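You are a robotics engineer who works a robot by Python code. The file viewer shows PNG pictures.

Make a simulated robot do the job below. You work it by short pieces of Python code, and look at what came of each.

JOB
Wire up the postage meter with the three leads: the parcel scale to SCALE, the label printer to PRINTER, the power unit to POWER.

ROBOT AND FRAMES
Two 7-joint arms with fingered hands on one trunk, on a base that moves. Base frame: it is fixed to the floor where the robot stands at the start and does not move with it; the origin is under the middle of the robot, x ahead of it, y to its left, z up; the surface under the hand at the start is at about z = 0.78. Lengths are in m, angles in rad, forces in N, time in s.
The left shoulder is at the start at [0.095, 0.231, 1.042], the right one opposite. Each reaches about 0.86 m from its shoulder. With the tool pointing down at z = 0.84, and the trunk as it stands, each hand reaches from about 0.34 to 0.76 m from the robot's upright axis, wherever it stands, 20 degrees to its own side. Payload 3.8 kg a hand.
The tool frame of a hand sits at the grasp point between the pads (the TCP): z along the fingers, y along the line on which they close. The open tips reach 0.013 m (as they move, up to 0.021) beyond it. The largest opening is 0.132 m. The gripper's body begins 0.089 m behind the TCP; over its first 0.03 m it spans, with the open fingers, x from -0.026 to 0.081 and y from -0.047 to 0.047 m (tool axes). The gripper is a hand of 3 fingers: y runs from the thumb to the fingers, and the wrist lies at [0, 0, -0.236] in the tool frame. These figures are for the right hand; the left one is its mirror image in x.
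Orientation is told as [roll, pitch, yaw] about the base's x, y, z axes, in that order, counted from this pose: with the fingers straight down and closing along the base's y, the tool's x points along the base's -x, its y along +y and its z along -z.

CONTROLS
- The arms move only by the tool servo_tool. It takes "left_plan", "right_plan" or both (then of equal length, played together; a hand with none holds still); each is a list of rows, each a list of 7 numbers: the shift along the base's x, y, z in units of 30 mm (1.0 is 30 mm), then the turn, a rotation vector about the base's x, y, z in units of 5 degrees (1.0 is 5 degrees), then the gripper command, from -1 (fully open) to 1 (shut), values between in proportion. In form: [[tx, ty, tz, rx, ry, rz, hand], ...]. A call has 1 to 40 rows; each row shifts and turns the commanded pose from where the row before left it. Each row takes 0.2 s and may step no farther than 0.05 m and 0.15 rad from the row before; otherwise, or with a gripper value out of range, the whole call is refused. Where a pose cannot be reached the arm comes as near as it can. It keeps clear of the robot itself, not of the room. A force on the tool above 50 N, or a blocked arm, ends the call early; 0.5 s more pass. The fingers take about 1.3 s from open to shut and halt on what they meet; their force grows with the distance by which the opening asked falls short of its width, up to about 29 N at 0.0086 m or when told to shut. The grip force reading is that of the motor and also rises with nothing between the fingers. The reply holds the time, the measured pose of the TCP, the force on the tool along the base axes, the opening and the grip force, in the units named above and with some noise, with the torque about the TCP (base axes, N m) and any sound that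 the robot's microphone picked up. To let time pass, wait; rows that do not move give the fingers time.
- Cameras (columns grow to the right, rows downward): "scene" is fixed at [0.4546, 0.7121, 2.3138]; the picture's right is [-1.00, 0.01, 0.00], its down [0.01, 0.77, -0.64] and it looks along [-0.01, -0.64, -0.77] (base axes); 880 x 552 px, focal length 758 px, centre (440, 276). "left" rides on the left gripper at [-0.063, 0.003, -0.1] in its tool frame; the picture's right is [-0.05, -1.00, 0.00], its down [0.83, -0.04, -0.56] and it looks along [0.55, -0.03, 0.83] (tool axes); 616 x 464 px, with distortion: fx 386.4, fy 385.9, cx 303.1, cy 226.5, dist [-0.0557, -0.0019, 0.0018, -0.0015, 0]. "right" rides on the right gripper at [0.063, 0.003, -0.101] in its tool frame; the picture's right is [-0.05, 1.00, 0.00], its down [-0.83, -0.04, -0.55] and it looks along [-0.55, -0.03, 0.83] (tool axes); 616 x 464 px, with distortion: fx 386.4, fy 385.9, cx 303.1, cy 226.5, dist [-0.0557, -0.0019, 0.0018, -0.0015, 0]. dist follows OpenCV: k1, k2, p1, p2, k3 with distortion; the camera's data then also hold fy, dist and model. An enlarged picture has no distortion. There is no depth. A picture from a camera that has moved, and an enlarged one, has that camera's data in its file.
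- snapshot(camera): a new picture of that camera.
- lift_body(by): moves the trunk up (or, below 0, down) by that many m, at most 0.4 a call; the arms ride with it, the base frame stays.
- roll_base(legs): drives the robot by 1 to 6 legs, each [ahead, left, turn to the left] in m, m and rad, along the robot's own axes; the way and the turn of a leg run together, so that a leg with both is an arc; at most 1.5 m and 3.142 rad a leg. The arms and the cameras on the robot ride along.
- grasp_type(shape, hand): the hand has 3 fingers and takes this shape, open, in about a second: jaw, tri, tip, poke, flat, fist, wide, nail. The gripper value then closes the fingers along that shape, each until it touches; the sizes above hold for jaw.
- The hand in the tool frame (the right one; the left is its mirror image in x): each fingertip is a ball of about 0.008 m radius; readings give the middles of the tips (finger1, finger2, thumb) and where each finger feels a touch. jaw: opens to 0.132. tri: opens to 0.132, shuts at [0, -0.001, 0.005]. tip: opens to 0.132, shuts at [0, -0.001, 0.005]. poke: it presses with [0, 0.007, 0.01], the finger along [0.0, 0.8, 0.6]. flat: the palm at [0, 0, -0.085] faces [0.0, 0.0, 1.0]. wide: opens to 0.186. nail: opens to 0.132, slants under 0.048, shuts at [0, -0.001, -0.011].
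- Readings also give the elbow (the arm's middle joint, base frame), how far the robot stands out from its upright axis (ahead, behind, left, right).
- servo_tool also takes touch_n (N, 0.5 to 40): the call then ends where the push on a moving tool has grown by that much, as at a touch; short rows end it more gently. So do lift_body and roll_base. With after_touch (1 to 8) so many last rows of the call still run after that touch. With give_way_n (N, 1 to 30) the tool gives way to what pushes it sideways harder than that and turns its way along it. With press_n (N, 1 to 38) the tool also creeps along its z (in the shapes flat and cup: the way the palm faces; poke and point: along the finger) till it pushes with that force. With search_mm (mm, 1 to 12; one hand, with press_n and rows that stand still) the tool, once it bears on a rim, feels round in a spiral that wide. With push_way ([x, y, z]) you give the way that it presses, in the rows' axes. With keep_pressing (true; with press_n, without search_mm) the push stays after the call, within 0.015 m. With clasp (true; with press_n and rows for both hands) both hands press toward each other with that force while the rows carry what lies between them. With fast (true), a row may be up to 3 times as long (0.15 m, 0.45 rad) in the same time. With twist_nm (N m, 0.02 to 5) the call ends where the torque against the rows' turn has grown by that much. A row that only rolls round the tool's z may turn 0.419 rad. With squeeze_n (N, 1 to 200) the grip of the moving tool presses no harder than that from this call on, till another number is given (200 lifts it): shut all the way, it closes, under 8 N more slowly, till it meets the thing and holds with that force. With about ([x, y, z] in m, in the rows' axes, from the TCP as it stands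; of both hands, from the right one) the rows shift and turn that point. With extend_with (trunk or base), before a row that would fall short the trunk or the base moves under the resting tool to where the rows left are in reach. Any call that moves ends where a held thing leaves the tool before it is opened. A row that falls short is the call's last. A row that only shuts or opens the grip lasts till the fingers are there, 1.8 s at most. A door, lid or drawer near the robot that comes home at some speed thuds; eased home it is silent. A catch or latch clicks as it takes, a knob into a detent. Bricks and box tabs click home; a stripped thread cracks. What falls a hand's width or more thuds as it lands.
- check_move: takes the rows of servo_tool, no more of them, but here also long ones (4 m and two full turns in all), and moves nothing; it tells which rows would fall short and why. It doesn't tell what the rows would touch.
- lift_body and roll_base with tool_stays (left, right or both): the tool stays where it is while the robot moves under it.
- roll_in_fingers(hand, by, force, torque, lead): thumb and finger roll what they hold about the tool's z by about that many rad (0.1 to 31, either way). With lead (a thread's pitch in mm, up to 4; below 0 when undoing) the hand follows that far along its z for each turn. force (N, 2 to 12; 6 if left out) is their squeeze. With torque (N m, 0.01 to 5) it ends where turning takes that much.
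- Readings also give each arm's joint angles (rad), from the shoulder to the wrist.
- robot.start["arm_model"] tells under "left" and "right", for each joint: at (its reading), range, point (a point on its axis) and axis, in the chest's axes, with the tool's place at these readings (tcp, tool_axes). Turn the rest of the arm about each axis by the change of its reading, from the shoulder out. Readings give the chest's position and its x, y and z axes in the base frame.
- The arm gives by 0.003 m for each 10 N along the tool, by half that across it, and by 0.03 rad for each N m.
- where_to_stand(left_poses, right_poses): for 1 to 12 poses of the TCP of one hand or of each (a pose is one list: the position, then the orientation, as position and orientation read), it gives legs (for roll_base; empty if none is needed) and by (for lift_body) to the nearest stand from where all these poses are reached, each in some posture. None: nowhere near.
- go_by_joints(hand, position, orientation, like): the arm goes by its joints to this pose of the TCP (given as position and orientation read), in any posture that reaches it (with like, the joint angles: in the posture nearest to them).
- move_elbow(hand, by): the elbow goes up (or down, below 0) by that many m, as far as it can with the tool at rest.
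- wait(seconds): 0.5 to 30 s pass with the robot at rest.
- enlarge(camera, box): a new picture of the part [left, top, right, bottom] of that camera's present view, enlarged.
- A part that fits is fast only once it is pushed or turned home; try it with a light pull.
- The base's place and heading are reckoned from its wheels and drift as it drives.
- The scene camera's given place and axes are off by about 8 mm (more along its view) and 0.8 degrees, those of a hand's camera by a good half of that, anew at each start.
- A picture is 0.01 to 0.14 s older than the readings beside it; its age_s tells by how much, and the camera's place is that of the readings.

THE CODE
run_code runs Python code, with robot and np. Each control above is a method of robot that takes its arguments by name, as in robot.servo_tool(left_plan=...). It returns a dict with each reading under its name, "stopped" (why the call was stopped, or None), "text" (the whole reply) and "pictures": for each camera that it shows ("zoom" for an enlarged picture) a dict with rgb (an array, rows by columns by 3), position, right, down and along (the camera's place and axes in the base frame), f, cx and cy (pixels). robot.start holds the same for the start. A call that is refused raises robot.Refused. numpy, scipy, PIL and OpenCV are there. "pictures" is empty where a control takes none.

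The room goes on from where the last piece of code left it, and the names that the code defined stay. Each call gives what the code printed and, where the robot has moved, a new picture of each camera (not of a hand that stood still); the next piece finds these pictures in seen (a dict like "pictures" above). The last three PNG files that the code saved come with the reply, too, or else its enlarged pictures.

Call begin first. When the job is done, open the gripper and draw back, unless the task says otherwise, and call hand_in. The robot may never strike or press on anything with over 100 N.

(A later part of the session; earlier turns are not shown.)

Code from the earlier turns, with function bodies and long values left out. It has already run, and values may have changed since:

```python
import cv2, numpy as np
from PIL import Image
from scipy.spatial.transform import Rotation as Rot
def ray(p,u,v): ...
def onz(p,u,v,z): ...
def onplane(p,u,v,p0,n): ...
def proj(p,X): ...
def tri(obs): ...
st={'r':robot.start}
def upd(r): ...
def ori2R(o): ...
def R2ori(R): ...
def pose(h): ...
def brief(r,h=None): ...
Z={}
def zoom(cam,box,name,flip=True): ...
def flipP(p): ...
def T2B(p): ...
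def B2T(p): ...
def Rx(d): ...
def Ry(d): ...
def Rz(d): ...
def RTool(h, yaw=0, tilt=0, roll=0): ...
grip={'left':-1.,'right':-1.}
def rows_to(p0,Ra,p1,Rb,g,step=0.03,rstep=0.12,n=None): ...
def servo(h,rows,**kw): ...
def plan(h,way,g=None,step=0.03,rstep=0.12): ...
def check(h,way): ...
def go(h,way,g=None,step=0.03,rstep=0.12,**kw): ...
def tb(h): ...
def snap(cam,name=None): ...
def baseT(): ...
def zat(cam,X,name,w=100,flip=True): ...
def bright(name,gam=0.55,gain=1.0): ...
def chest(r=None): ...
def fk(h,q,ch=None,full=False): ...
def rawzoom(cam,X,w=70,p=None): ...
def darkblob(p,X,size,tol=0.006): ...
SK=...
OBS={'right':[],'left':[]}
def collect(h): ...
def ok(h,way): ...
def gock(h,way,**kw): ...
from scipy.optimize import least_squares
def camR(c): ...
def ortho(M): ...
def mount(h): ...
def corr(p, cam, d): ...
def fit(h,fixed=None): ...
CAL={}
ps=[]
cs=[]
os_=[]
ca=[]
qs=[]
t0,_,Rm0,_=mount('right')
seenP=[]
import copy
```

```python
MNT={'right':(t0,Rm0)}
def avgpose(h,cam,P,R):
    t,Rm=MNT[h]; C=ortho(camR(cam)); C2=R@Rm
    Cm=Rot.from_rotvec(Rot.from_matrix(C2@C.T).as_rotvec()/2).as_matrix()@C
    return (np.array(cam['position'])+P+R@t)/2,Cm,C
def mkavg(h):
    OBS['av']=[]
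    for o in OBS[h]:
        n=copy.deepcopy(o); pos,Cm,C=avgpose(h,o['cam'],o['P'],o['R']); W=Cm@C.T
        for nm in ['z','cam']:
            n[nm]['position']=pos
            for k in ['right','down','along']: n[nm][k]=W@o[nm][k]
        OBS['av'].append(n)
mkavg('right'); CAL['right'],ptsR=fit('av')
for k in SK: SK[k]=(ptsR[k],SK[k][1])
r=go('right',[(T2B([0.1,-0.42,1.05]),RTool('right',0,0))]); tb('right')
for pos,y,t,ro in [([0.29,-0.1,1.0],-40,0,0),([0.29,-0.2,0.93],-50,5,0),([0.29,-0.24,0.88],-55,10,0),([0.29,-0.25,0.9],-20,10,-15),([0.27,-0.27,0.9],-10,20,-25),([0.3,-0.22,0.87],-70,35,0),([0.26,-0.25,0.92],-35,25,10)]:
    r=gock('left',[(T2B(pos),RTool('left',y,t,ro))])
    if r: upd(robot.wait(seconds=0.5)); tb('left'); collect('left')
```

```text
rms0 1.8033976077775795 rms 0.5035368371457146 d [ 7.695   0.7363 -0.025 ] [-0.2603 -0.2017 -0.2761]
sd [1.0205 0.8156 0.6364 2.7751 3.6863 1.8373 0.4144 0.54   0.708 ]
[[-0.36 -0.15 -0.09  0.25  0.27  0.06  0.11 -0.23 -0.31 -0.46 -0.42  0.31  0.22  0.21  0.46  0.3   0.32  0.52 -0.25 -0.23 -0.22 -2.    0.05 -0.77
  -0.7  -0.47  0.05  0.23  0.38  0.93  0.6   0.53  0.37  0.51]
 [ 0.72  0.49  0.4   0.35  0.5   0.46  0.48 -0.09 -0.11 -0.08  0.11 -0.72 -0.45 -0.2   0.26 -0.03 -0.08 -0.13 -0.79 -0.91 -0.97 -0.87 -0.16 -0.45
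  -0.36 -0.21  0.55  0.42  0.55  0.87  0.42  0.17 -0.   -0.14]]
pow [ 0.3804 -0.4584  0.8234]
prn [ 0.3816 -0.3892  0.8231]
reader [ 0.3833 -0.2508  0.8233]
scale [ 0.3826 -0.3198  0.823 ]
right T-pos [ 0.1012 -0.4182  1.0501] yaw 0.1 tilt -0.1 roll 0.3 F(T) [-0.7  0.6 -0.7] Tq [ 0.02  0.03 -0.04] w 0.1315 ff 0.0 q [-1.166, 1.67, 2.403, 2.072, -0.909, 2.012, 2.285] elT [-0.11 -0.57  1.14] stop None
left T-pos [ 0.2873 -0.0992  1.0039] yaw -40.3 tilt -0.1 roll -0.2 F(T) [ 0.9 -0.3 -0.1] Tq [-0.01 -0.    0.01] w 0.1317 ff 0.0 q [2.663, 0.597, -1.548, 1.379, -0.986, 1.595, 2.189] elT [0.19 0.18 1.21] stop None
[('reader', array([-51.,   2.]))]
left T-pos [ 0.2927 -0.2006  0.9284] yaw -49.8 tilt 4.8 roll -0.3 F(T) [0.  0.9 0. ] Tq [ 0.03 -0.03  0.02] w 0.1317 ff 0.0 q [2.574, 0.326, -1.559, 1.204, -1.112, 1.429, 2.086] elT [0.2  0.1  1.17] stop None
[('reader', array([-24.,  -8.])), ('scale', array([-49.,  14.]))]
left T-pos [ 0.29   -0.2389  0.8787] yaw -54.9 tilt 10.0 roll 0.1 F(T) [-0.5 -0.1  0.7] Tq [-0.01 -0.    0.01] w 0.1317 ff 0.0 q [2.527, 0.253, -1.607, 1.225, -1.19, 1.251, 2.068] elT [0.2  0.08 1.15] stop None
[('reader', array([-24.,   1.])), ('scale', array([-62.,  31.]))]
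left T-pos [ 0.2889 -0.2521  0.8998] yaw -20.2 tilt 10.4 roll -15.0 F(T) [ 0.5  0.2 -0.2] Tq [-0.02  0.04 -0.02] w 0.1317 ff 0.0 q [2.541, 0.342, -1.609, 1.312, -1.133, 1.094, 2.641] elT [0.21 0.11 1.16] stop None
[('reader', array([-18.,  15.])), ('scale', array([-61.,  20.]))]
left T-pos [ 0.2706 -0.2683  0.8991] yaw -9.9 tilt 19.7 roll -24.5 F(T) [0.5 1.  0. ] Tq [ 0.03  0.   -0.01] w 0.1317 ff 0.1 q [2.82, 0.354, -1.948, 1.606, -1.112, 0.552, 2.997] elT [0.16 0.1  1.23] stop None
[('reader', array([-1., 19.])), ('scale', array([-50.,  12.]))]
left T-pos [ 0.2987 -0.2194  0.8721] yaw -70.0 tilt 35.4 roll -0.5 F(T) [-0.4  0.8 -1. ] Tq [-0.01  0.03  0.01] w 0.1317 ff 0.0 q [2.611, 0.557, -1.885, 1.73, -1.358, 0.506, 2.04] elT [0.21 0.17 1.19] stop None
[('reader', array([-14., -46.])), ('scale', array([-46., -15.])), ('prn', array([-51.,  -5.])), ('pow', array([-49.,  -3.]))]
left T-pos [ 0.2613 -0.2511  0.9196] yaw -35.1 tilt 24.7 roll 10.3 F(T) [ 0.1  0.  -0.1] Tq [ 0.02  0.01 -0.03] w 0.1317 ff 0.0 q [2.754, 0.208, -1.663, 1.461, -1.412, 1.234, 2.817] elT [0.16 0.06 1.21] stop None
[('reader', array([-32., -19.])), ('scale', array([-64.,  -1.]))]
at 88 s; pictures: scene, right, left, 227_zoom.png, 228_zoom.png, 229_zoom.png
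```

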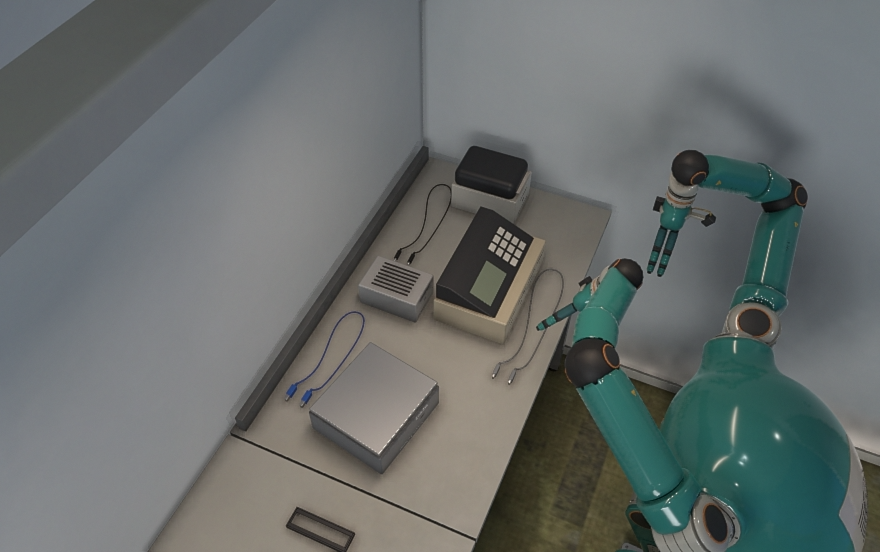

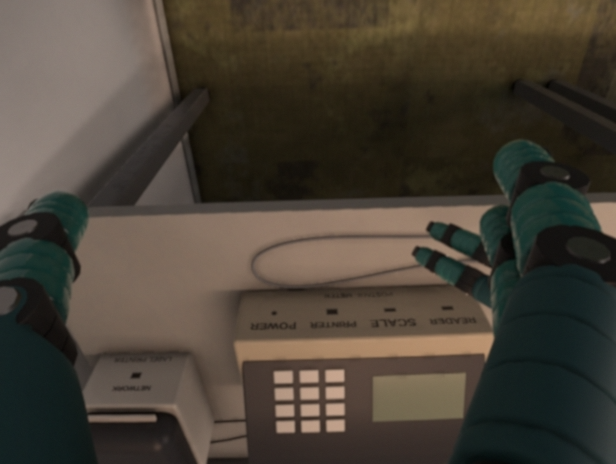

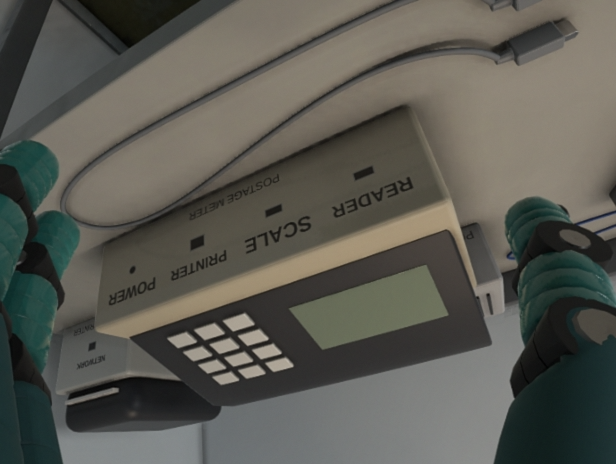

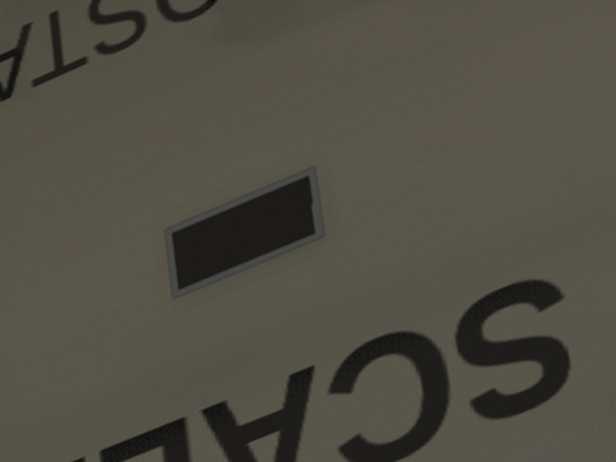

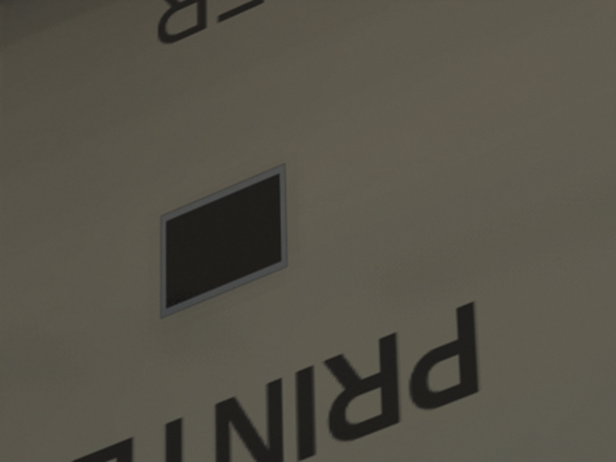

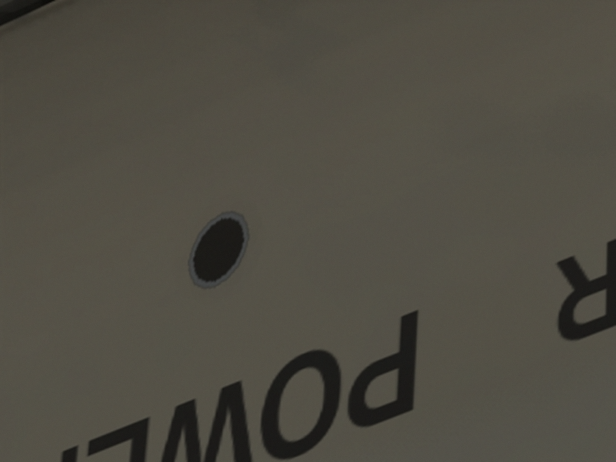

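```python
tl,_,Rl,_=mount('left'); print(tl)
MNT['left']=(np.array([-0.063,0.003,-0.1005]),Rl); MNT['right']=(np.array([0.0635,0.003,-0.1008]),Rm0)
mkavg('right'); CAL['right'],ptsR=fit('av')
mkavg('left'); CAL['left'],_=fit('av',fixed=ptsR)
def fixP(h,p,cam):
    P,R=pose(h); pos,Cm,C=avgpose(h,cam,P,R); W=Cm@C.T
    out=[]
    for x in (p,cam):
        n=dict(x); n['position']=pos
        for k in ['right','down','along']: n[k]=W@np.array(x[k])
        out.append(n)
    return corr(out[0],out[1],CAL[h])
def save(name,p,gam=None):
    Z[name]=p; a=p['rgb']
    if gam: a=((a/255.)**gam*255).astype(np.uint8)
    Image.fromarray(a).save(name+'.png')
def snap(cam,name=None,gam=None):
    c=robot.snapshot(camera=cam)['pictures'][cam]
    p=c if cam=='scene' else flipP(fixP(cam,c,c))
    if name: save(name,p,gam)
    return p
def zat(cam,X,name=None,w=100,gam=None):
    c=robot.snapshot(camera=cam)['pictures'][cam]
    p=c if cam=='scene' else fixP(cam,c,c)
    u,v=proj(p,X); H,W=p['rgb'].shape[:2]; h=w*H/W
    u=np.clip(u,w/2,W-w/2); v=np.clip(v,h/2,H-h/2)
    z=robot.enlarge(camera=cam,box=[round(u-w/2),round(v-h/2),round(u+w/2),round(v+h/2)])['pictures']['zoom']
    if cam!='scene': z=flipP(fixP(cam,z,c))
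    if name: save(name,z,gam)
    return z
def mark(name,Xs,col=(255,0,0),gam=None,lines=()):
    p=Z[name]; a=p['rgb'].copy()
    if gam: a=((a/255.)**gam*255).astype(np.uint8)
    for X in Xs:
        u,v=proj(p,X); cv2.drawMarker(a,(int(round(u)),int(round(v))),col,cv2.MARKER_CROSS,10,1)
    for A,B in lines:
        cv2.line(a,tuple(int(round(x)) for x in proj(p,A)),tuple(int(round(x)) for x in proj(p,B)),(0,255,0),1)
    Image.fromarray(a).save(name+'.png')
def tips(h):
    P,R=pose(h); return [P+R@np.array(t) for t in st['r'][h+'_fingertips']]
def marktips(h,name):
    p=snap(h,name); a=p['rgb'].copy()
    for X in tips(h):
        u,v=proj(p,X); d=(X-p['position'])@p['along']; cv2.circle(a,(int(round(u)),int(round(v))),int(round(0.008*p['f']/d)),(255,0,0),1)
    Image.fromarray(a).save(name+'.png')
r=go('left',[(T2B([0.27,-0.1,1.0]),RTool('left',-35,5)),(T2B([0.28,0.12,1.05]),RTool('left',-35,0))])
servo('left',[[0,0,0,0,0,0,0.7]]); servo('right',[[0,0,0,0,0,0,0.7]])
marktips('left','tl'); marktips('right','tr')
```

```text
[-0.0641  0.0039 -0.0995]
rms0 5.405937903340792 rms 0.5035507766127186 d [ 7.6598  0.5773 -0.156 ] [-0.2601 -0.2019 -0.276 ]
sd [1.0205 0.8156 0.6365 2.7752 3.6864 1.8373 0.4144 0.54   0.708 ]
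[[-0.36 -0.15 -0.09  0.25  0.27  0.06  0.11 -0.23 -0.31 -0.46 -0.42  0.31  0.23  0.21  0.46  0.3   0.32  0.52 -0.25 -0.23 -0.22 -2.    0.05 -0.77
  -0.7  -0.47  0.04  0.23  0.38  0.93  0.6   0.53  0.37  0.51]
 [ 0.72  0.49  0.4   0.35  0.5   0.46  0.48 -0.09 -0.11 -0.08  0.11 -0.72 -0.45 -0.2   0.26 -0.03 -0.08 -0.13 -0.79 -0.91 -0.97 -0.87 -0.16 -0.45
  -0.36 -0.21  0.55  0.42  0.55  0.87  0.42  0.17 -0.   -0.14]]
pow [ 0.3804 -0.4584  0.8234]
prn [ 0.3816 -0.3892  0.8231]
reader [ 0.3833 -0.2508  0.8233]
scale [ 0.3826 -0.3198  0.823 ]
rms0 2.6874149671906364 rms 0.5364940221494364 d [ 2.9398 -1.2788 10.4738] [-0.1774  0.2219  0.2755]
sd [1.0717 1.0589 0.9489 3.8599 3.8417 4.3412]
[[-0.91 -0.55  0.01 -0.07  0.51 -0.22  0.12 -0.91 -0.31  0.22  0.83  0.89  0.78 -0.4   0.04]
 [-0.08  0.84  0.57  0.11 -0.29 -0.24 -0.33 -0.45 -0.42  0.83  0.29  0.28  0.42 -0.72 -0.86]]
pow [ 0.3804 -0.4584  0.8234]
prn [ 0.3816 -0.3892  0.8231]
reader [ 0.3833 -0.2508  0.8233]
scale [ 0.3826 -0.3198  0.823 ]
at 97 s; pictures: scene, right, left, tl.png, tr.png
```

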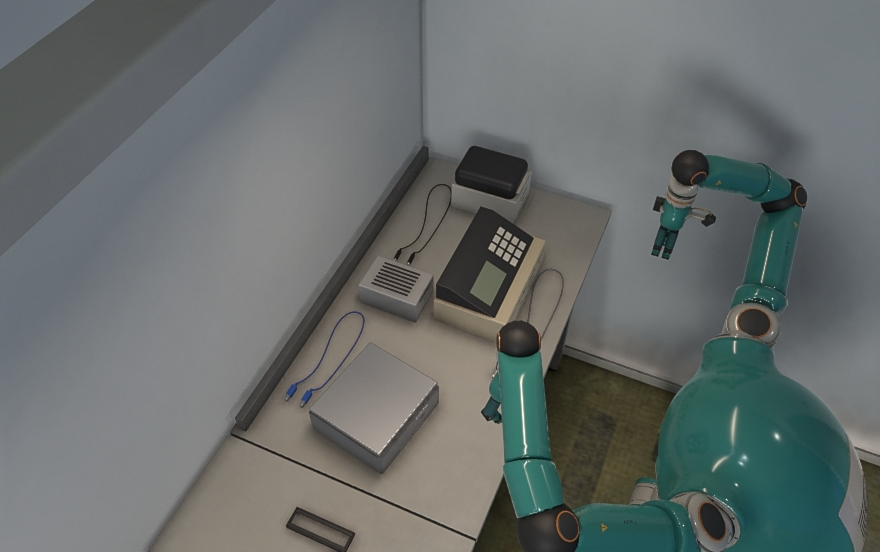

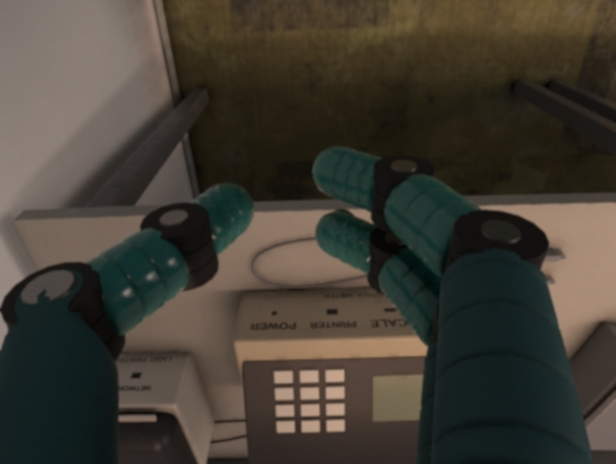

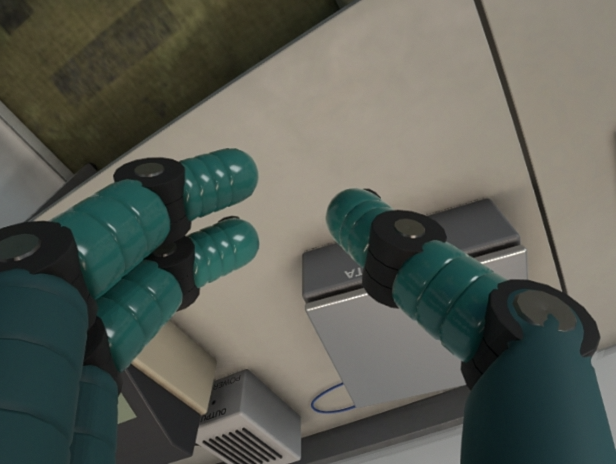

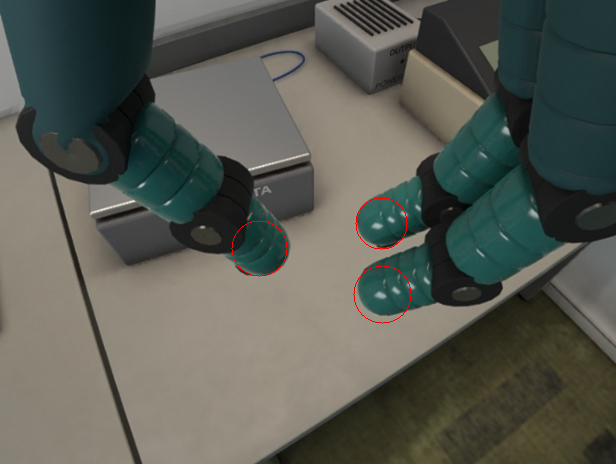

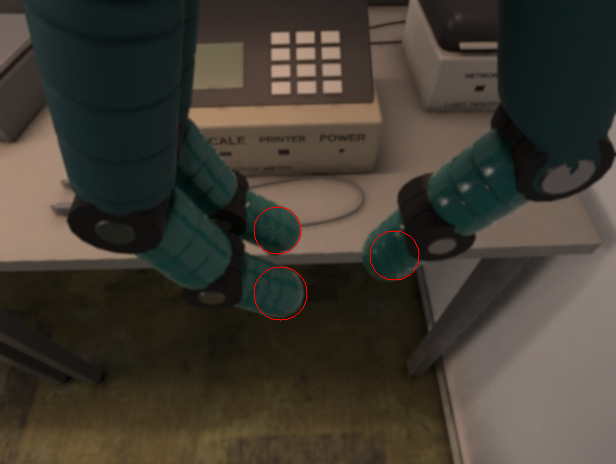

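```python
def gj(h,pT,R,like=None):
    kw=dict(hand=h,position=[float(x) for x in T2B(pT)],orientation=[float(x) for x in R2ori(R)])
    if like is not None: kw['like']=[float(x) for x in like]
    r=upd(robot.go_by_joints(**kw)); tb(h); return r
r=gj('right',[0.22,-0.25,1.05],RTool('right',60,0),like=[1.2,1.8,-0.5,1.8,-0.8,1.7,1.2])
r=gock('right',[(T2B([0.28,-0.2,1.0]),RTool('right',90,0))]); tb('right')
upd(robot.grasp_type(shape='nail',hand='right')); servo('right',[[0,0,0,0,0,0,0.73]])
servo('left',[[0,0,0,0,0,0,-1]])
r=gock('left',[(T2B([0.28,-0.08,0.99]),RTool('left',-90,50))]); tb('left')
snap('left','hv0')
zat('left',pose('right')[0]+[0,0,0.02],'hv1',w=230)
```

```text
right T-pos [ 0.2191 -0.2498  1.0493] yaw 59.9 tilt 0.1 roll 0.2 F(T) [ 0.7 -0.2 -0.4] Tq [-0.01 -0.04  0.03] w 0.0193 ff 0.0 q [0.337, 2.519, 0.653, 1.836, -0.648, 1.557, 1.299] elT [-0.   -0.45  1.27] stop None
right T-pos [ 0.2827 -0.1989  1.0006] yaw 90.1 tilt -0.2 roll -0.2 F(T) [0.1 0.8 0.9] Tq [ 0.04 -0.   -0.03] w 0.0193 ff 0.0 q [-0.276, 2.562, 1.23, 1.689, -0.915, 1.58, 0.951] elT [ 0.09 -0.43  1.21] stop None
left T-pos [ 0.2813 -0.0776  0.9912] yaw -90.2 tilt 50.0 roll 0.3 F(T) [-0.5 -0.7  0.3] Tq [ 0.01 -0.   -0.04] w 0.1302 ff 0.1 q [2.171, 1.168, -1.223, 1.977, -1.038, 0.826, 1.239] elT [0.18 0.38 1.1 ] stop None
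at 110 s; pictures: scene, right, left, hv0.png, hv1.png
```

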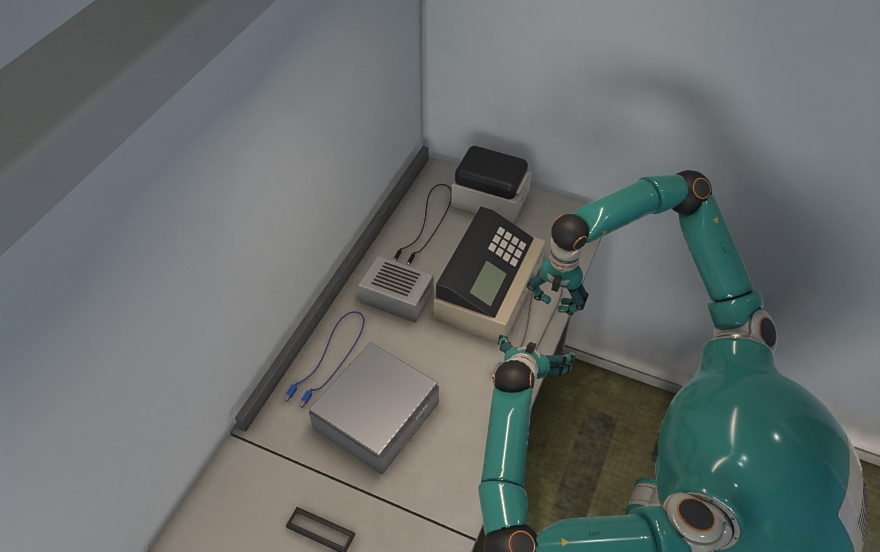

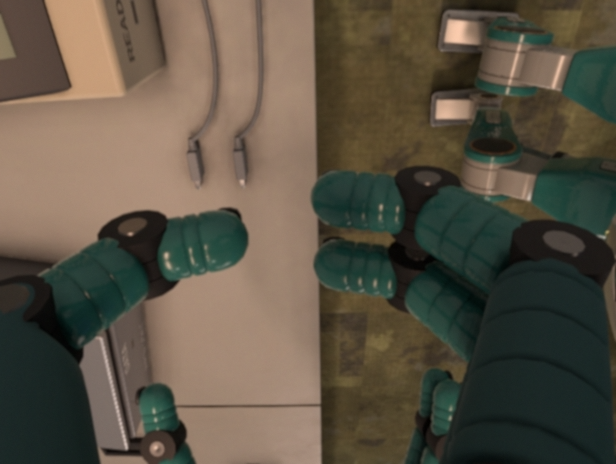

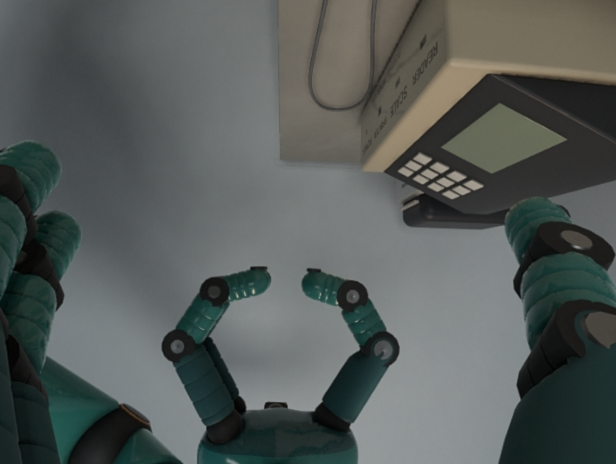

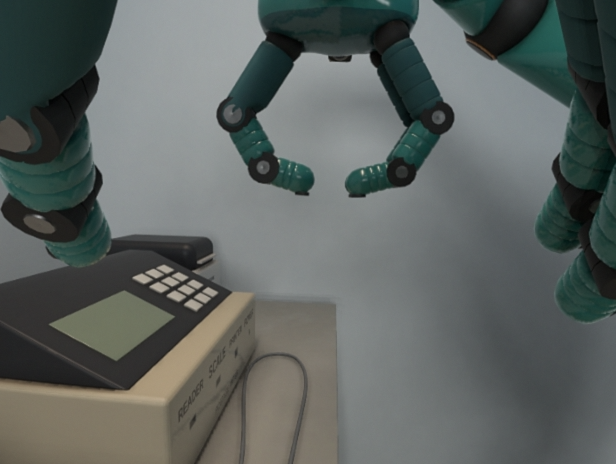

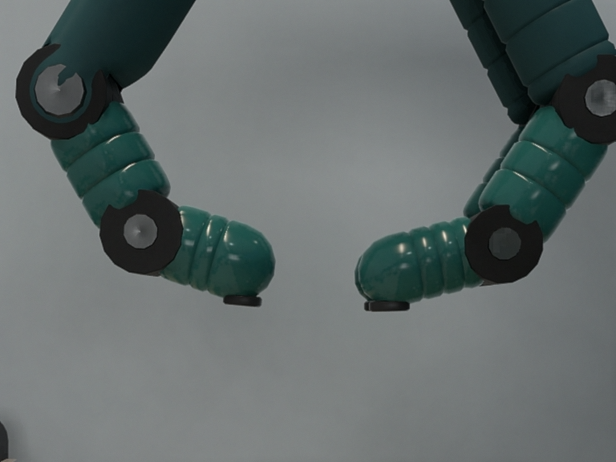

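```python
r=gock('left',[(T2B([0.26,0.05,1.0]),RTool('left',-90,0))])
r=gock('right',[(T2B([0.2,-0.38,1.05]),RTool('right',45,0))]); tb('right')
r=upd(robot.roll_base(legs=[[0.06,0.02,0]])); baseT(); tb('left'); tb('right')
r=gock('left',[(T2B([0.35,-0.07,0.88]),RTool('left',-90,0))]); tb('left')
zat('left',T2B([0.352,-0.12,0.79]),'ga',w=160)
r=gock('left',[(T2B([0.33,-0.11,0.87]),RTool('left',-20,0))]); tb('left')
zat('left',T2B([0.352,-0.12,0.79]),'gb',w=180)
```

```text
right T-pos [ 0.2007 -0.381   1.0524] yaw 44.8 tilt 0.3 roll 0.2 F(T) [ 0.9 -0.5  0.3] Tq [-0.02 -0.01 -0.04] w 0.0183 ff 0.1 q [0.082, 2.042, 1.096, 1.826, -0.977, 1.97, 1.536] elT [-0.01 -0.54  1.15] stop None
base T [-0.1223 -0.0066] head 0.11459155902616475
left T-pos [0.3195 0.0679 0.9992] yaw -89.8 tilt 0.2 roll -0.2 F(T) [ 0.9 -0.   0.5] Tq [0.   0.02 0.01] w 0.1302 ff 0.0 q [2.55, 1.056, -1.417, 1.838, -1.038, 1.66, 1.361] elT [0.23 0.35 1.2 ] stop None
right T-pos [ 0.2581 -0.3608  1.0525] yaw 45.0 tilt 0.1 roll 0.2 F(T) [-0.5 -0.2 -0.3] Tq [-0.01 -0.    0.05] w 0.0183 ff 0.1 q [0.082, 2.046, 1.096, 1.826, -0.977, 1.972, 1.534] elT [ 0.04 -0.53  1.16] stop None
left T-pos [ 0.351  -0.0707  0.8797] yaw -89.8 tilt 0.1 roll -0.3 F(T) [ 0.9  0.1 -0.1] Tq [ 0.02 -0.01  0.  ] w 0.1302 ff 0.1 q [2.405, 0.607, -1.51, 1.571, -1.232, 1.464, 1.454] elT [0.28 0.22 1.14] stop None
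left T-pos [ 0.3301 -0.1099  0.8685] yaw -19.9 tilt -0.2 roll 0.4 F(T) [ 0.1  0.6 -0.5] Tq [ 0.   -0.03 -0.01] w 0.1302 ff 0.0 q [2.527, 0.49, -1.651, 1.522, -1.122, 1.347, 2.691] elT [0.27 0.18 1.16] stop None
at 120 s; pictures: scene, right, left, ga.png, gb.png
```

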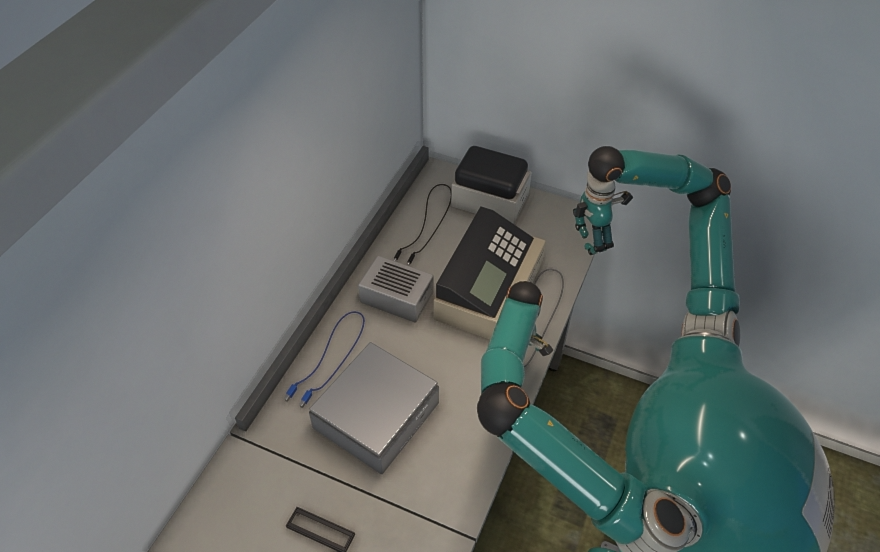

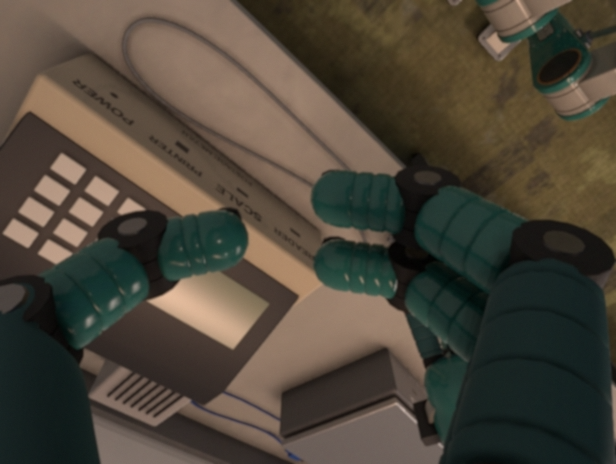

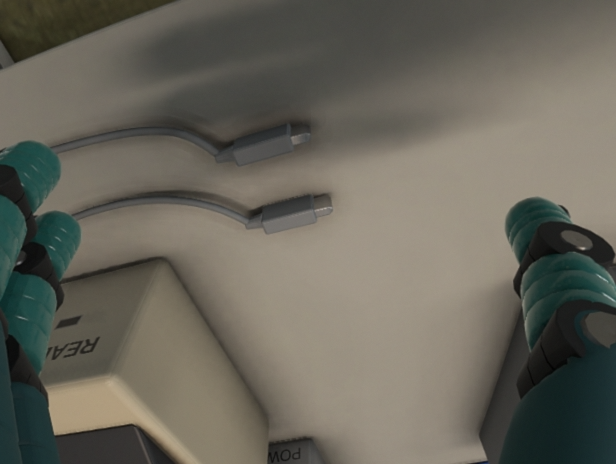

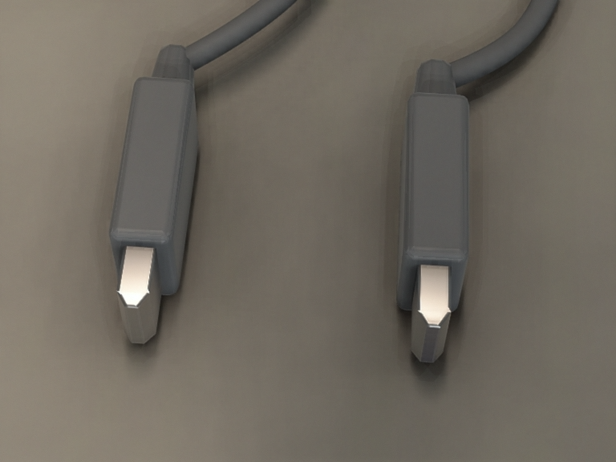

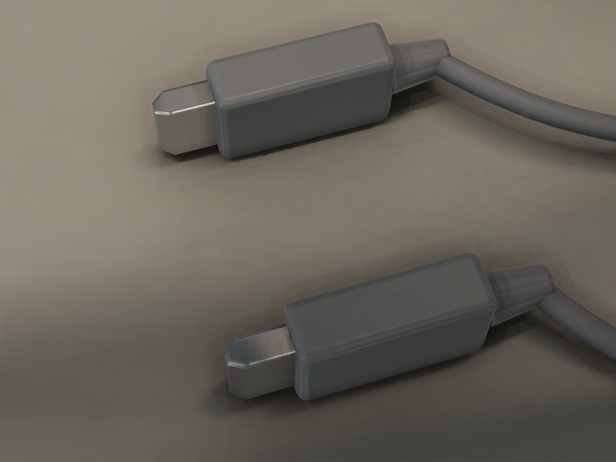

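```python
A=Z['ga'];B=Z['gb']
def T3(obs,n=''):
    X,e=tri(obs); print(n,(B2T(X)*1000).round(1),np.round(np.array(e)*1000,2)); return X
for n,a,b in [('ff',(111,234),(208,64)),('fn',(171,238),(222,103)),('rf',(135,77),(377,22)),('rn',(193,81),(394,59)),('bfn',(176,294),(222,159)),('tipn',(149,293),(168,112)),('tipf',(117,291),(163,92)),
              ('2ff',(403,254),(285,307)),('2fn',(468,258),(302,358)),('2rf',(409,93),(474,252)),('2rn',(469,97),(495,303)),('2tipn',(451,313),(243,365)),('2tipf',(419,312),(236,340))]:
    T3([(A,*a),(B,*b)],n)
r=gock('left',[(T2B([0.36,0.03,0.87]),RTool('left',-90,0))])
upd(robot.grasp_type(shape='jaw',hand='left')); servo('left',[[0,0,0,0,0,0,0.6]])
r=gock('left',[(T2B([0.36,0.03,0.812]),RTool('left',-90,0))]); tb('left')
r=servo('left',[[0,0,-0.002/0.03,0,0,0,0.6]]*15,touch_n=2); print(r['text'])
```

```text
ff [ 378.3 -113.   798.1] [0.08 0.08]
fn [ 370.3 -112.7  799. ] [0.33 0.33]
rf [ 377.8 -139.4  798.2] [0.15 0.15]
rn [ 369.5 -138.7  799.6] [0.37 0.37]
bfn [ 370.2 -112.3  783.3] [0.03 0.03]
tipn [ 372.5 -105.2  796.9] [0.19 0.19]
tipf [ 376.8 -105.6  796. ] [0.01 0.01]
2ff [ 338.8 -112.3  797.7] [0.11 0.11]
2fn [ 330.5 -111.6  799.3] [0.38 0.38]
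2rf [ 338.2 -138.6  798.5] [0.01 0.01]
2rn [ 330.  -137.8  799.8] [0.36 0.36]
2tipn [ 332.7 -104.4  797.2] [0.37 0.37]
2tipf [ 336.7 -104.7  796.2] [0.2 0.2]
left T-pos [0.3599 0.03   0.8115] yaw -90.1 tilt -0.1 roll 0.1 F(T) [-0.1  0.5 -0.3] Tq [ 0.02  0.03 -0.02] w 0.0262 ff 0.0 q [2.286, 0.867, -1.609, 1.822, -1.356, 1.339, 1.401] elT [0.28 0.31 1.11] stop None
clock: 130.2
left_position: [0.342, -0.1218, 0.7949]
left_orientation: [-0.002, 0.0, 1.143]
left_ft_force: [-0.6, -0.2, 0.4]
left_wrist_torque: [-0.01, 0.02, -0.02]
left_gripper_width: 0.0265
left_finger_force: 0.0
left_shape: jaw
left_fingertips: [[-0.0121, 0.0212, 0.0052], [0.012, 0.0206, 0.0049], [-0.0005, -0.0221, 0.004]]
left_joint angles: [2.257, 0.86, -1.623, 1.824, -1.389, 1.314, 1.408]
left_elbow: [0.3871, 0.1635, 1.101]
right_position: [0.0873, -0.4361, 1.0517]
right_orientation: [0.003, -0.001, 0.357]
right_ft_force: [0.1, 0.4, -0.6]
right_wrist_torque: [0.0, 0.01, -0.03]
right_gripper_width: 0.0183
right_finger_force: 0.0
right_shape: nail
right_fingertips: [[0.0122, 0.0175, -0.0113], [-0.0125, 0.017, -0.0105], [0.0005, -0.0192, -0.0117]]
right_joint angles: [0.084, 2.046, 1.098, 1.822, -0.976, 1.974, 1.534]
right_elbow: [-0.1728, -0.4965, 1.1559]
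left joints allow a turn about the tool's z of: [4.363, -1.571]
trunk travel left (down, up): [-0.323, 0.159]
robot x, y, heading: [-0.1137, 0.0447, -0.426]
stands out: [0.543, 0.284, 0.383, 0.591]
chest position: [-0.063, 0.0207, 1.0236]
chest axes: [[0.7794, -0.3548, -0.5163], [0.4143, 0.9101, 0.0], [0.4699, -0.2139, 0.8564]]
stopped in row 11 (left hand): the force on the tool changed by as much as was asked; the commanded pose now lies on the row's line, as far along as the tool got
at 130 s; pictures: scene, left
```

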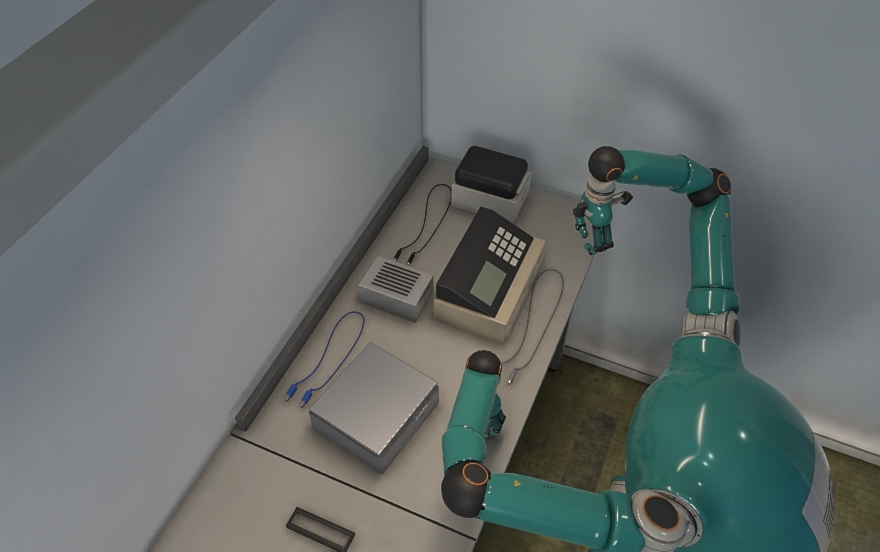

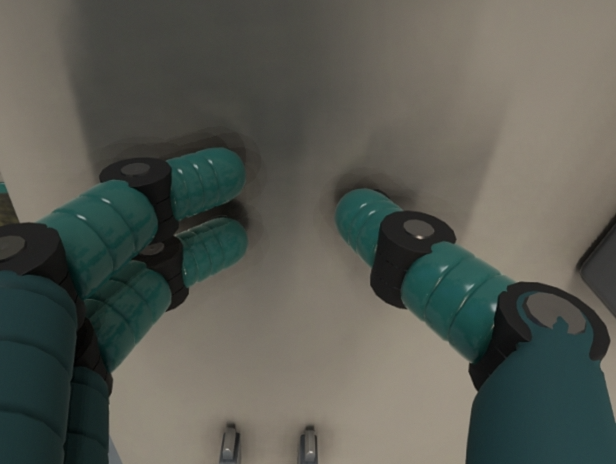

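```python
ZT=0.7815
def fine(h,p,R,g=None,tol=0.0006,n=2,**kw):
    for i in range(n):
        P,Rr=pose(h)
        if np.linalg.norm(P-p)<tol and np.linalg.norm(Rot.from_matrix(R@Rr.T).as_rotvec())<0.006: break
        r=go(h,[(p,R)],g=g,**kw)
        if r['stopped']: break
def G(w): return 1-2*w/0.132
def rel(h,dT,g=None,step=0.01,rot=None,**kw):
    if g is None: g=grip[h]
    d=T2B(dT); rv=np.zeros(3) if rot is None else T2B(rot)
    n=int(max(1,np.ceil(np.linalg.norm(d)/step),np.ceil(np.linalg.norm(rv)/5)))
    rows=[list(d/n/0.03)+list(rv/n/5)+[g]]*n
    while rows:
        r=servo(h,rows[:40],**kw); rows=rows[40:]
        if r['stopped']: print('STOPPED',r['stopped']); break
    return r
def setgrip(h,g,**kw): return servo(h,[[0,0,0,0,0,0,g]],**kw)
def ftips(h):
    r=st['r']; print(np.array(r[h+'_fingertips']).round(4).tolist(),[l for l in r['text'].split('\n') if 'touch' in l or 'sound' in l or 'heard' in l])
rel('left',[0,0,0.04],g=G(0.02))
r=gock('left',[(T2B([0.3344,-0.1252,0.83]),RTool('left',-91,0))])
go('left',[(T2B([0.3344,-0.1252,0.812]),RTool('left',-91,0))],step=0.01); fine('left',T2B([0.3344,-0.1252,0.812]),RTool('left',-91,0)); tb('left')
snap('left','a')
```

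```text
left T-pos [ 0.3324 -0.1265  0.8127] yaw -91.1 tilt 0.2 roll -0.1 F(T) [-0.2 -0.3 -0.3] Tq [-0.    0.01  0.  ] w 0.0206 ff 0.1 q [2.356, 0.419, -1.567, 1.485, -1.304, 1.365, 1.508] elT [0.29 0.16 1.1 ] stop None
at 135 s; pictures: scene, left, a.png
```

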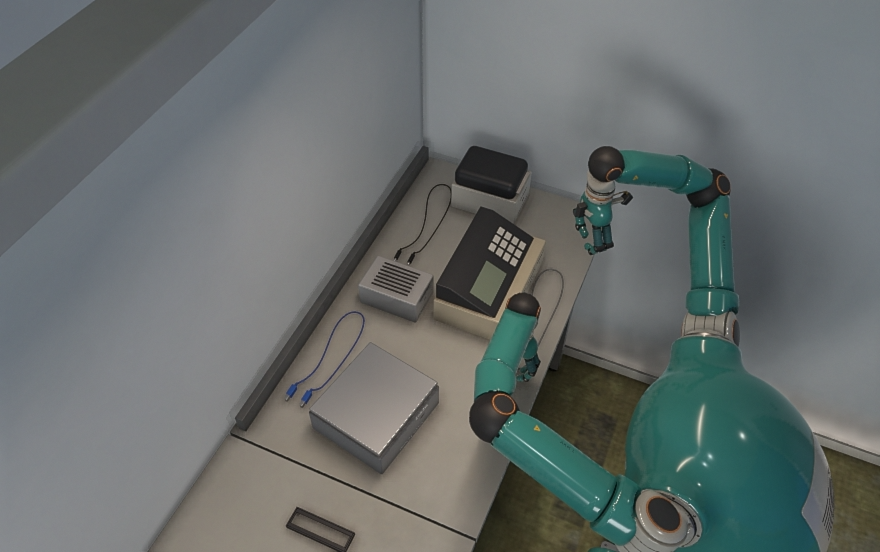

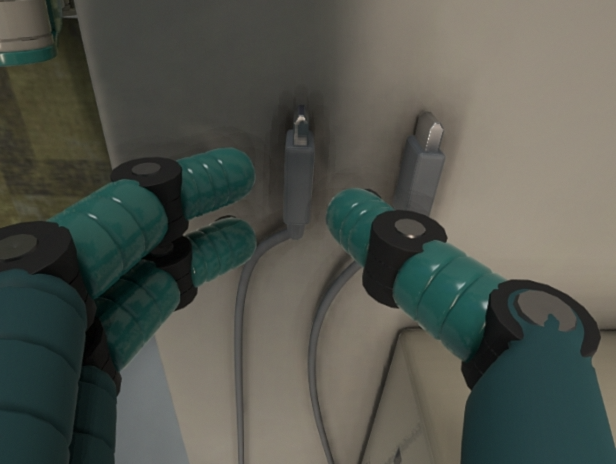

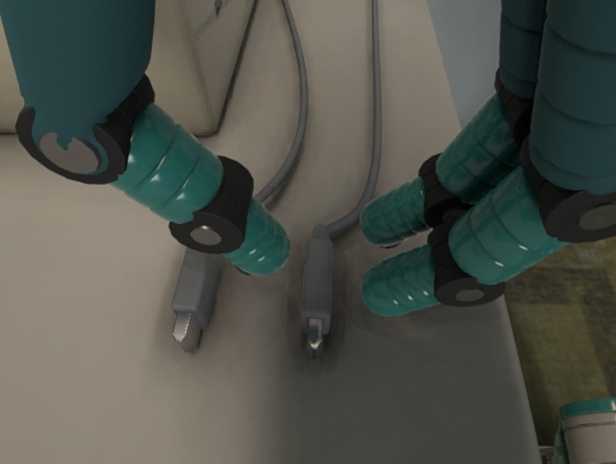

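```python
def gray(p): return cv2.cvtColor(p['rgb'],cv2.COLOR_RGB2GRAY).astype(np.float32)
def track(ref,cur,box):
    x0,y0,x1,y1=box; t=gray(ref)[y0:y1,x0:x1]; res=cv2.matchTemplate(gray(cur),t,cv2.TM_CCOEFF_NORMED)
    _,mx,_,(x,y)=cv2.minMaxLoc(res)
    def sub(a,b,c): return 0.5*(a-c)/(a-2*b+c)
    return np.array([x+sub(*res[y,x-1:x+2])-x0,y+sub(*res[y-1:y+2,x])-y0])
ref=snap('left'); p0=B2T(pose('left')[0]); c0=B2T(robot.snapshot(camera='left')['pictures']['left']['position']); cum=np.zeros(3)
for d in [[0,0,0],[0,0,0],[1,0,0],[1,0,0],[1,0,0],[-1,0,0],[-1,0,0],[0,1,0],[0,1,0],[0,-1,0],[0.5,0,0],[0.5,0,0]]:
    rel('left',np.array(d)/1000); cum+=d
    cur=snap('left'); s=track(ref,cur,(298,300,336,365)); c=B2T(robot.snapshot(camera='left')['pictures']['left']['position'])
    print(cum,'read',((B2T(pose('left')[0])-p0)*1000).round(1),'cam',((c-c0)*1000).round(1),'img mm',(s*0.122/386*1000*np.array([1,1/0.9])).round(2))
```

```text
[0. 0. 0.] read [0.1 0.  0.1] cam [0.  0.  0.1] img mm [ 0.05 -0.13]
[0. 0. 0.] read [0.2 0.1 0.2] cam [0.1 0.  0.2] img mm [ 0.13 -0.14]
[1. 0. 0.] read [ 0.9 -0.6  0.6] cam [ 1.4 -0.8  1. ] img mm [1.75 0.34]
[2. 0. 0.] read [ 1.9 -0.7 -0.3] cam [2.9 1.  1.4] img mm [2.45 0.12]
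[3. 0. 0.] read [3.3 0.6 1. ] cam [4.9 0.7 0.5] img mm [4.03 0.53]
[2. 0. 0.] read [ 3.1 -0.7  0.7] cam [3.8 0.4 0.8] img mm [2.6  0.88]
[1. 0. 0.] read [ 2.4 -0.4  0.4] cam [1.3 0.4 0. ] img mm [1.03 0.39]
[1. 1. 0.] read [1.7 0.9 0.8] cam [3.2 0.2 0.4] img mm [ 1.7  -0.95]
[1. 2. 0.] read [0.6 1.8 1.2] cam [1.7 1.4 1.7] img mm [ 0.95 -1.21]
[1. 1. 0.] read [2.  0.4 0.9] cam [2.7 0.9 0.9] img mm [ 1.49 -0.43]
[1.5 1.  0. ] read [1.8 0.2 1.1] cam [2.6 0.2 0.8] img mm [ 2.21 -0.5 ]
[2. 1. 0.] read [1.8 0.3 1. ] cam [2.6 0.3 0.7] img mm [ 2.47 -0.72]
at 141 s; pictures: scene
```

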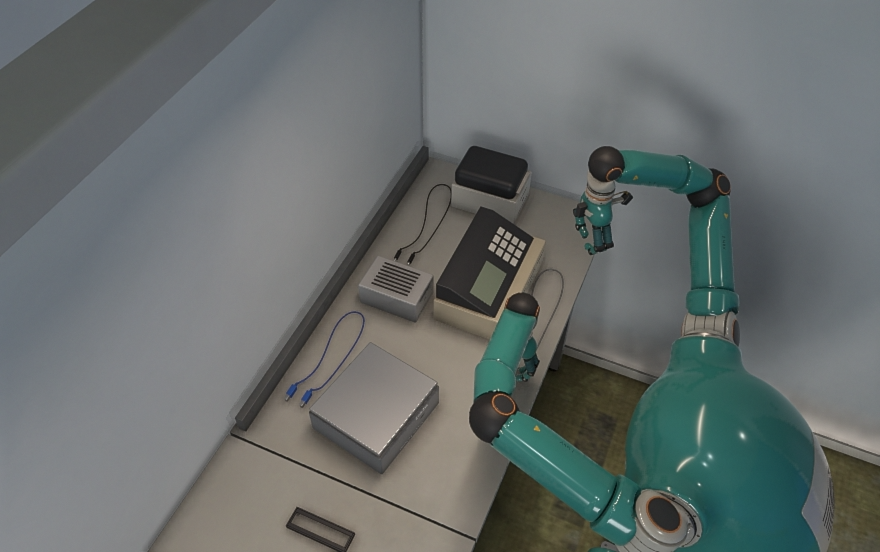

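```python
r=go('left',[(T2B([0.3344,-0.1252,0.7975]),RTool('left',-91,0))],step=0.004,touch_n=3); tb('left')
r=setgrip('left',1,squeeze_n=7); r=setgrip('left',1); print(r['text'][:700]); ftips('left')
snap('left','a')
r=rel('left',[0,0,0.02],step=0.005); tb('left'); ftips('left')
snap('left','b')
```

```text
left T-pos [ 0.334  -0.1256  0.7962] yaw -91.0 tilt 0.2 roll -0.1 F(T) [ 0.3  0.1 -0.2] Tq [0.02 0.01 0.01] w 0.0206 ff 0.0 q [2.33, 0.414, -1.583, 1.485, -1.326, 1.344, 1.508] elT [0.29 0.17 1.09] stop None
clock: 144.0
left_position: [0.2516, -0.253, 0.7965]
left_orientation: [0.001, 0.003, 1.126]
left_ft_force: [0.5, 0.1, -0.4]
left_mean force: [-0.22, -0.13, -0.49]
left_wrist_torque: [0.02, 0.01, 0.0]
left_gripper_width: 0.007
left_finger_force: 6.4
left_shape: jaw
left_fingertips: [[-0.0121, 0.0112, 0.005], [0.0112, 0.0104, 0.0053], [-0.0006, -0.0109, 0.0024]]
left_touch: [[-0.0111, 0.0039, 0.0058], [0.0117, 0.0042, 0.0045], [0.0005, -0.0045, 0.0048]]
left_joint angles: [2.33, 0.414, -1.583, 1.485, -1.326, 1.344, 1.51]
left_elbow: [0.3352, 0.0286, 1.0913]
right_position: [0.0873, -0.4361, 1.0518]
right_orientation: [0.003, -0.001, 0.357]
right_ft_force: [-0.3, -0.4, 0.4]
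right_mean force: [
[[-0.0121, 0.0112, 0.005], [0.0112, 0.0104, 0.0053], [-0.0006, -0.0109, 0.0024]] ['left_touch: [[-0.0111, 0.0039, 0.0058], [0.0117, 0.0042, 0.0045], [0.0005, -0.0045, 0.0048]]']
left T-pos [ 0.3349 -0.1238  0.8187] yaw -91.0 tilt 0.2 roll -0.1 F(T) [ 0.4  0.2 -0.1] Tq [-0.02  0.01  0.03] w 0.007 ff 7.1 q [2.358, 0.426, -1.56, 1.484, -1.3, 1.375, 1.501] elT [0.29 0.17 1.11] stop None
[[-0.0121, 0.0112, 0.005], [0.0112, 0.0104, 0.0053], [-0.0006, -0.0109, 0.0024]] ['left_touch: [[-0.011, 0.0039, 0.005], [0.0119, 0.0049, 0.0034], [-0.0001, -0.0046, 0.0039]]']
at 145 s; pictures: scene, left, a.png, b.png
```

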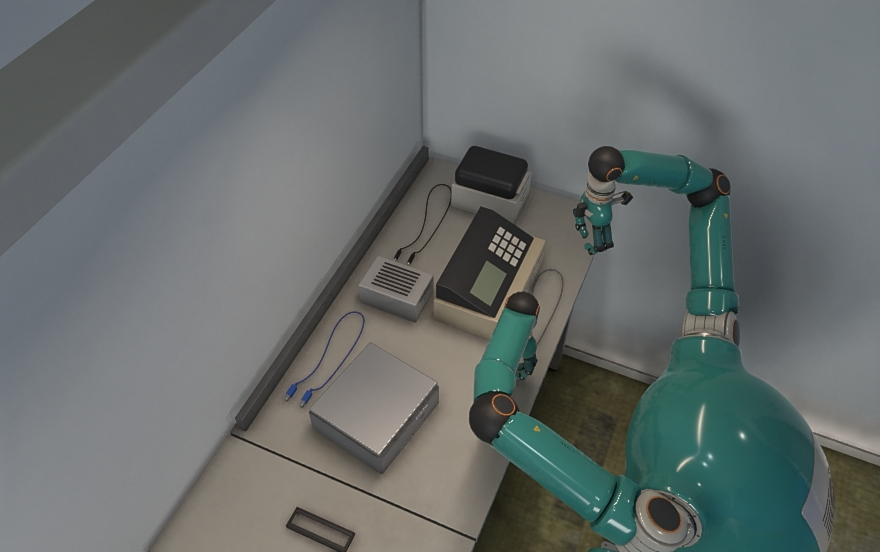

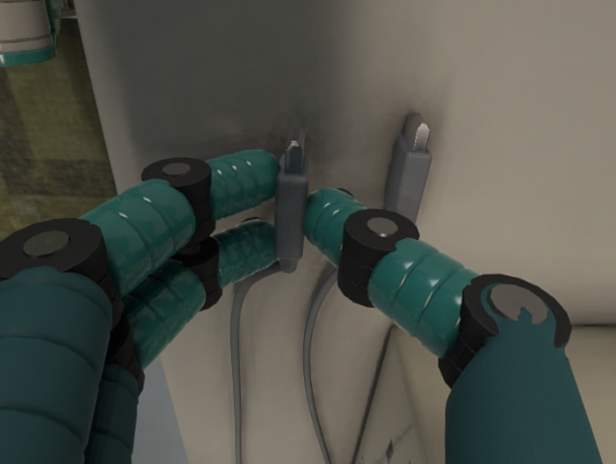

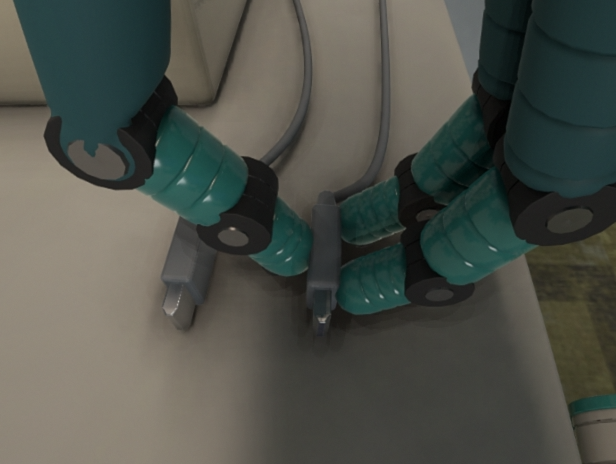

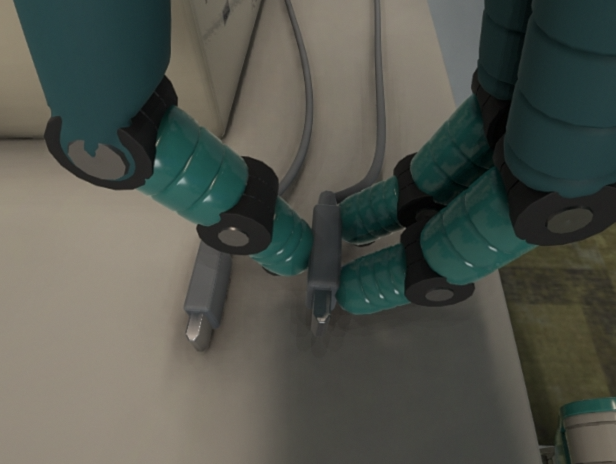

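```python
r=go('left',[(T2B([0.335,-0.06,0.82]),None),(T2B([0.365,0.05,0.815]),None),(T2B([0.365,0.045,0.803]),None)],step=0.012); 
r=go('left',[(T2B([0.365,0.045,0.7965]),None)],step=0.002,touch_n=2); tb('left')
setgrip('left',G(0.014)); setgrip('left',G(0.045))
snap('left','a')
r=go('left',[(T2B([0.365+0.014,0.045,0.8005]),None)],step=0.005)
r=rel('left',[0.012,0,0],step=0.002); snap('left','b')
r=rel('left',[0.006,0,0],step=0.002); tb('left'); snap('left','c')
```

```text
left T-pos [0.3651 0.0435 0.7966] yaw -90.9 tilt -0.2 roll -0.2 F(T) [ 0.9 -0.3  0.1] Tq [-0.   -0.01 -0.01] w 0.007 ff 6.9 q [2.243, 0.894, -1.614, 1.829, -1.389, 1.328, 1.363] elT [0.28 0.33 1.1 ] stop None
left T-pos [0.3971 0.0475 0.801 ] yaw -91.0 tilt -0.2 roll -0.2 F(T) [ 0.6  0.4 -0.2] Tq [ 0.02 -0.    0.01] w 0.046 ff 0.1 q [2.231, 0.871, -1.604, 1.7, -1.372, 1.354, 1.253] elT [0.28 0.32 1.1 ] stop None
at 156 s; pictures: scene, left, a.png, b.png, c.png
```

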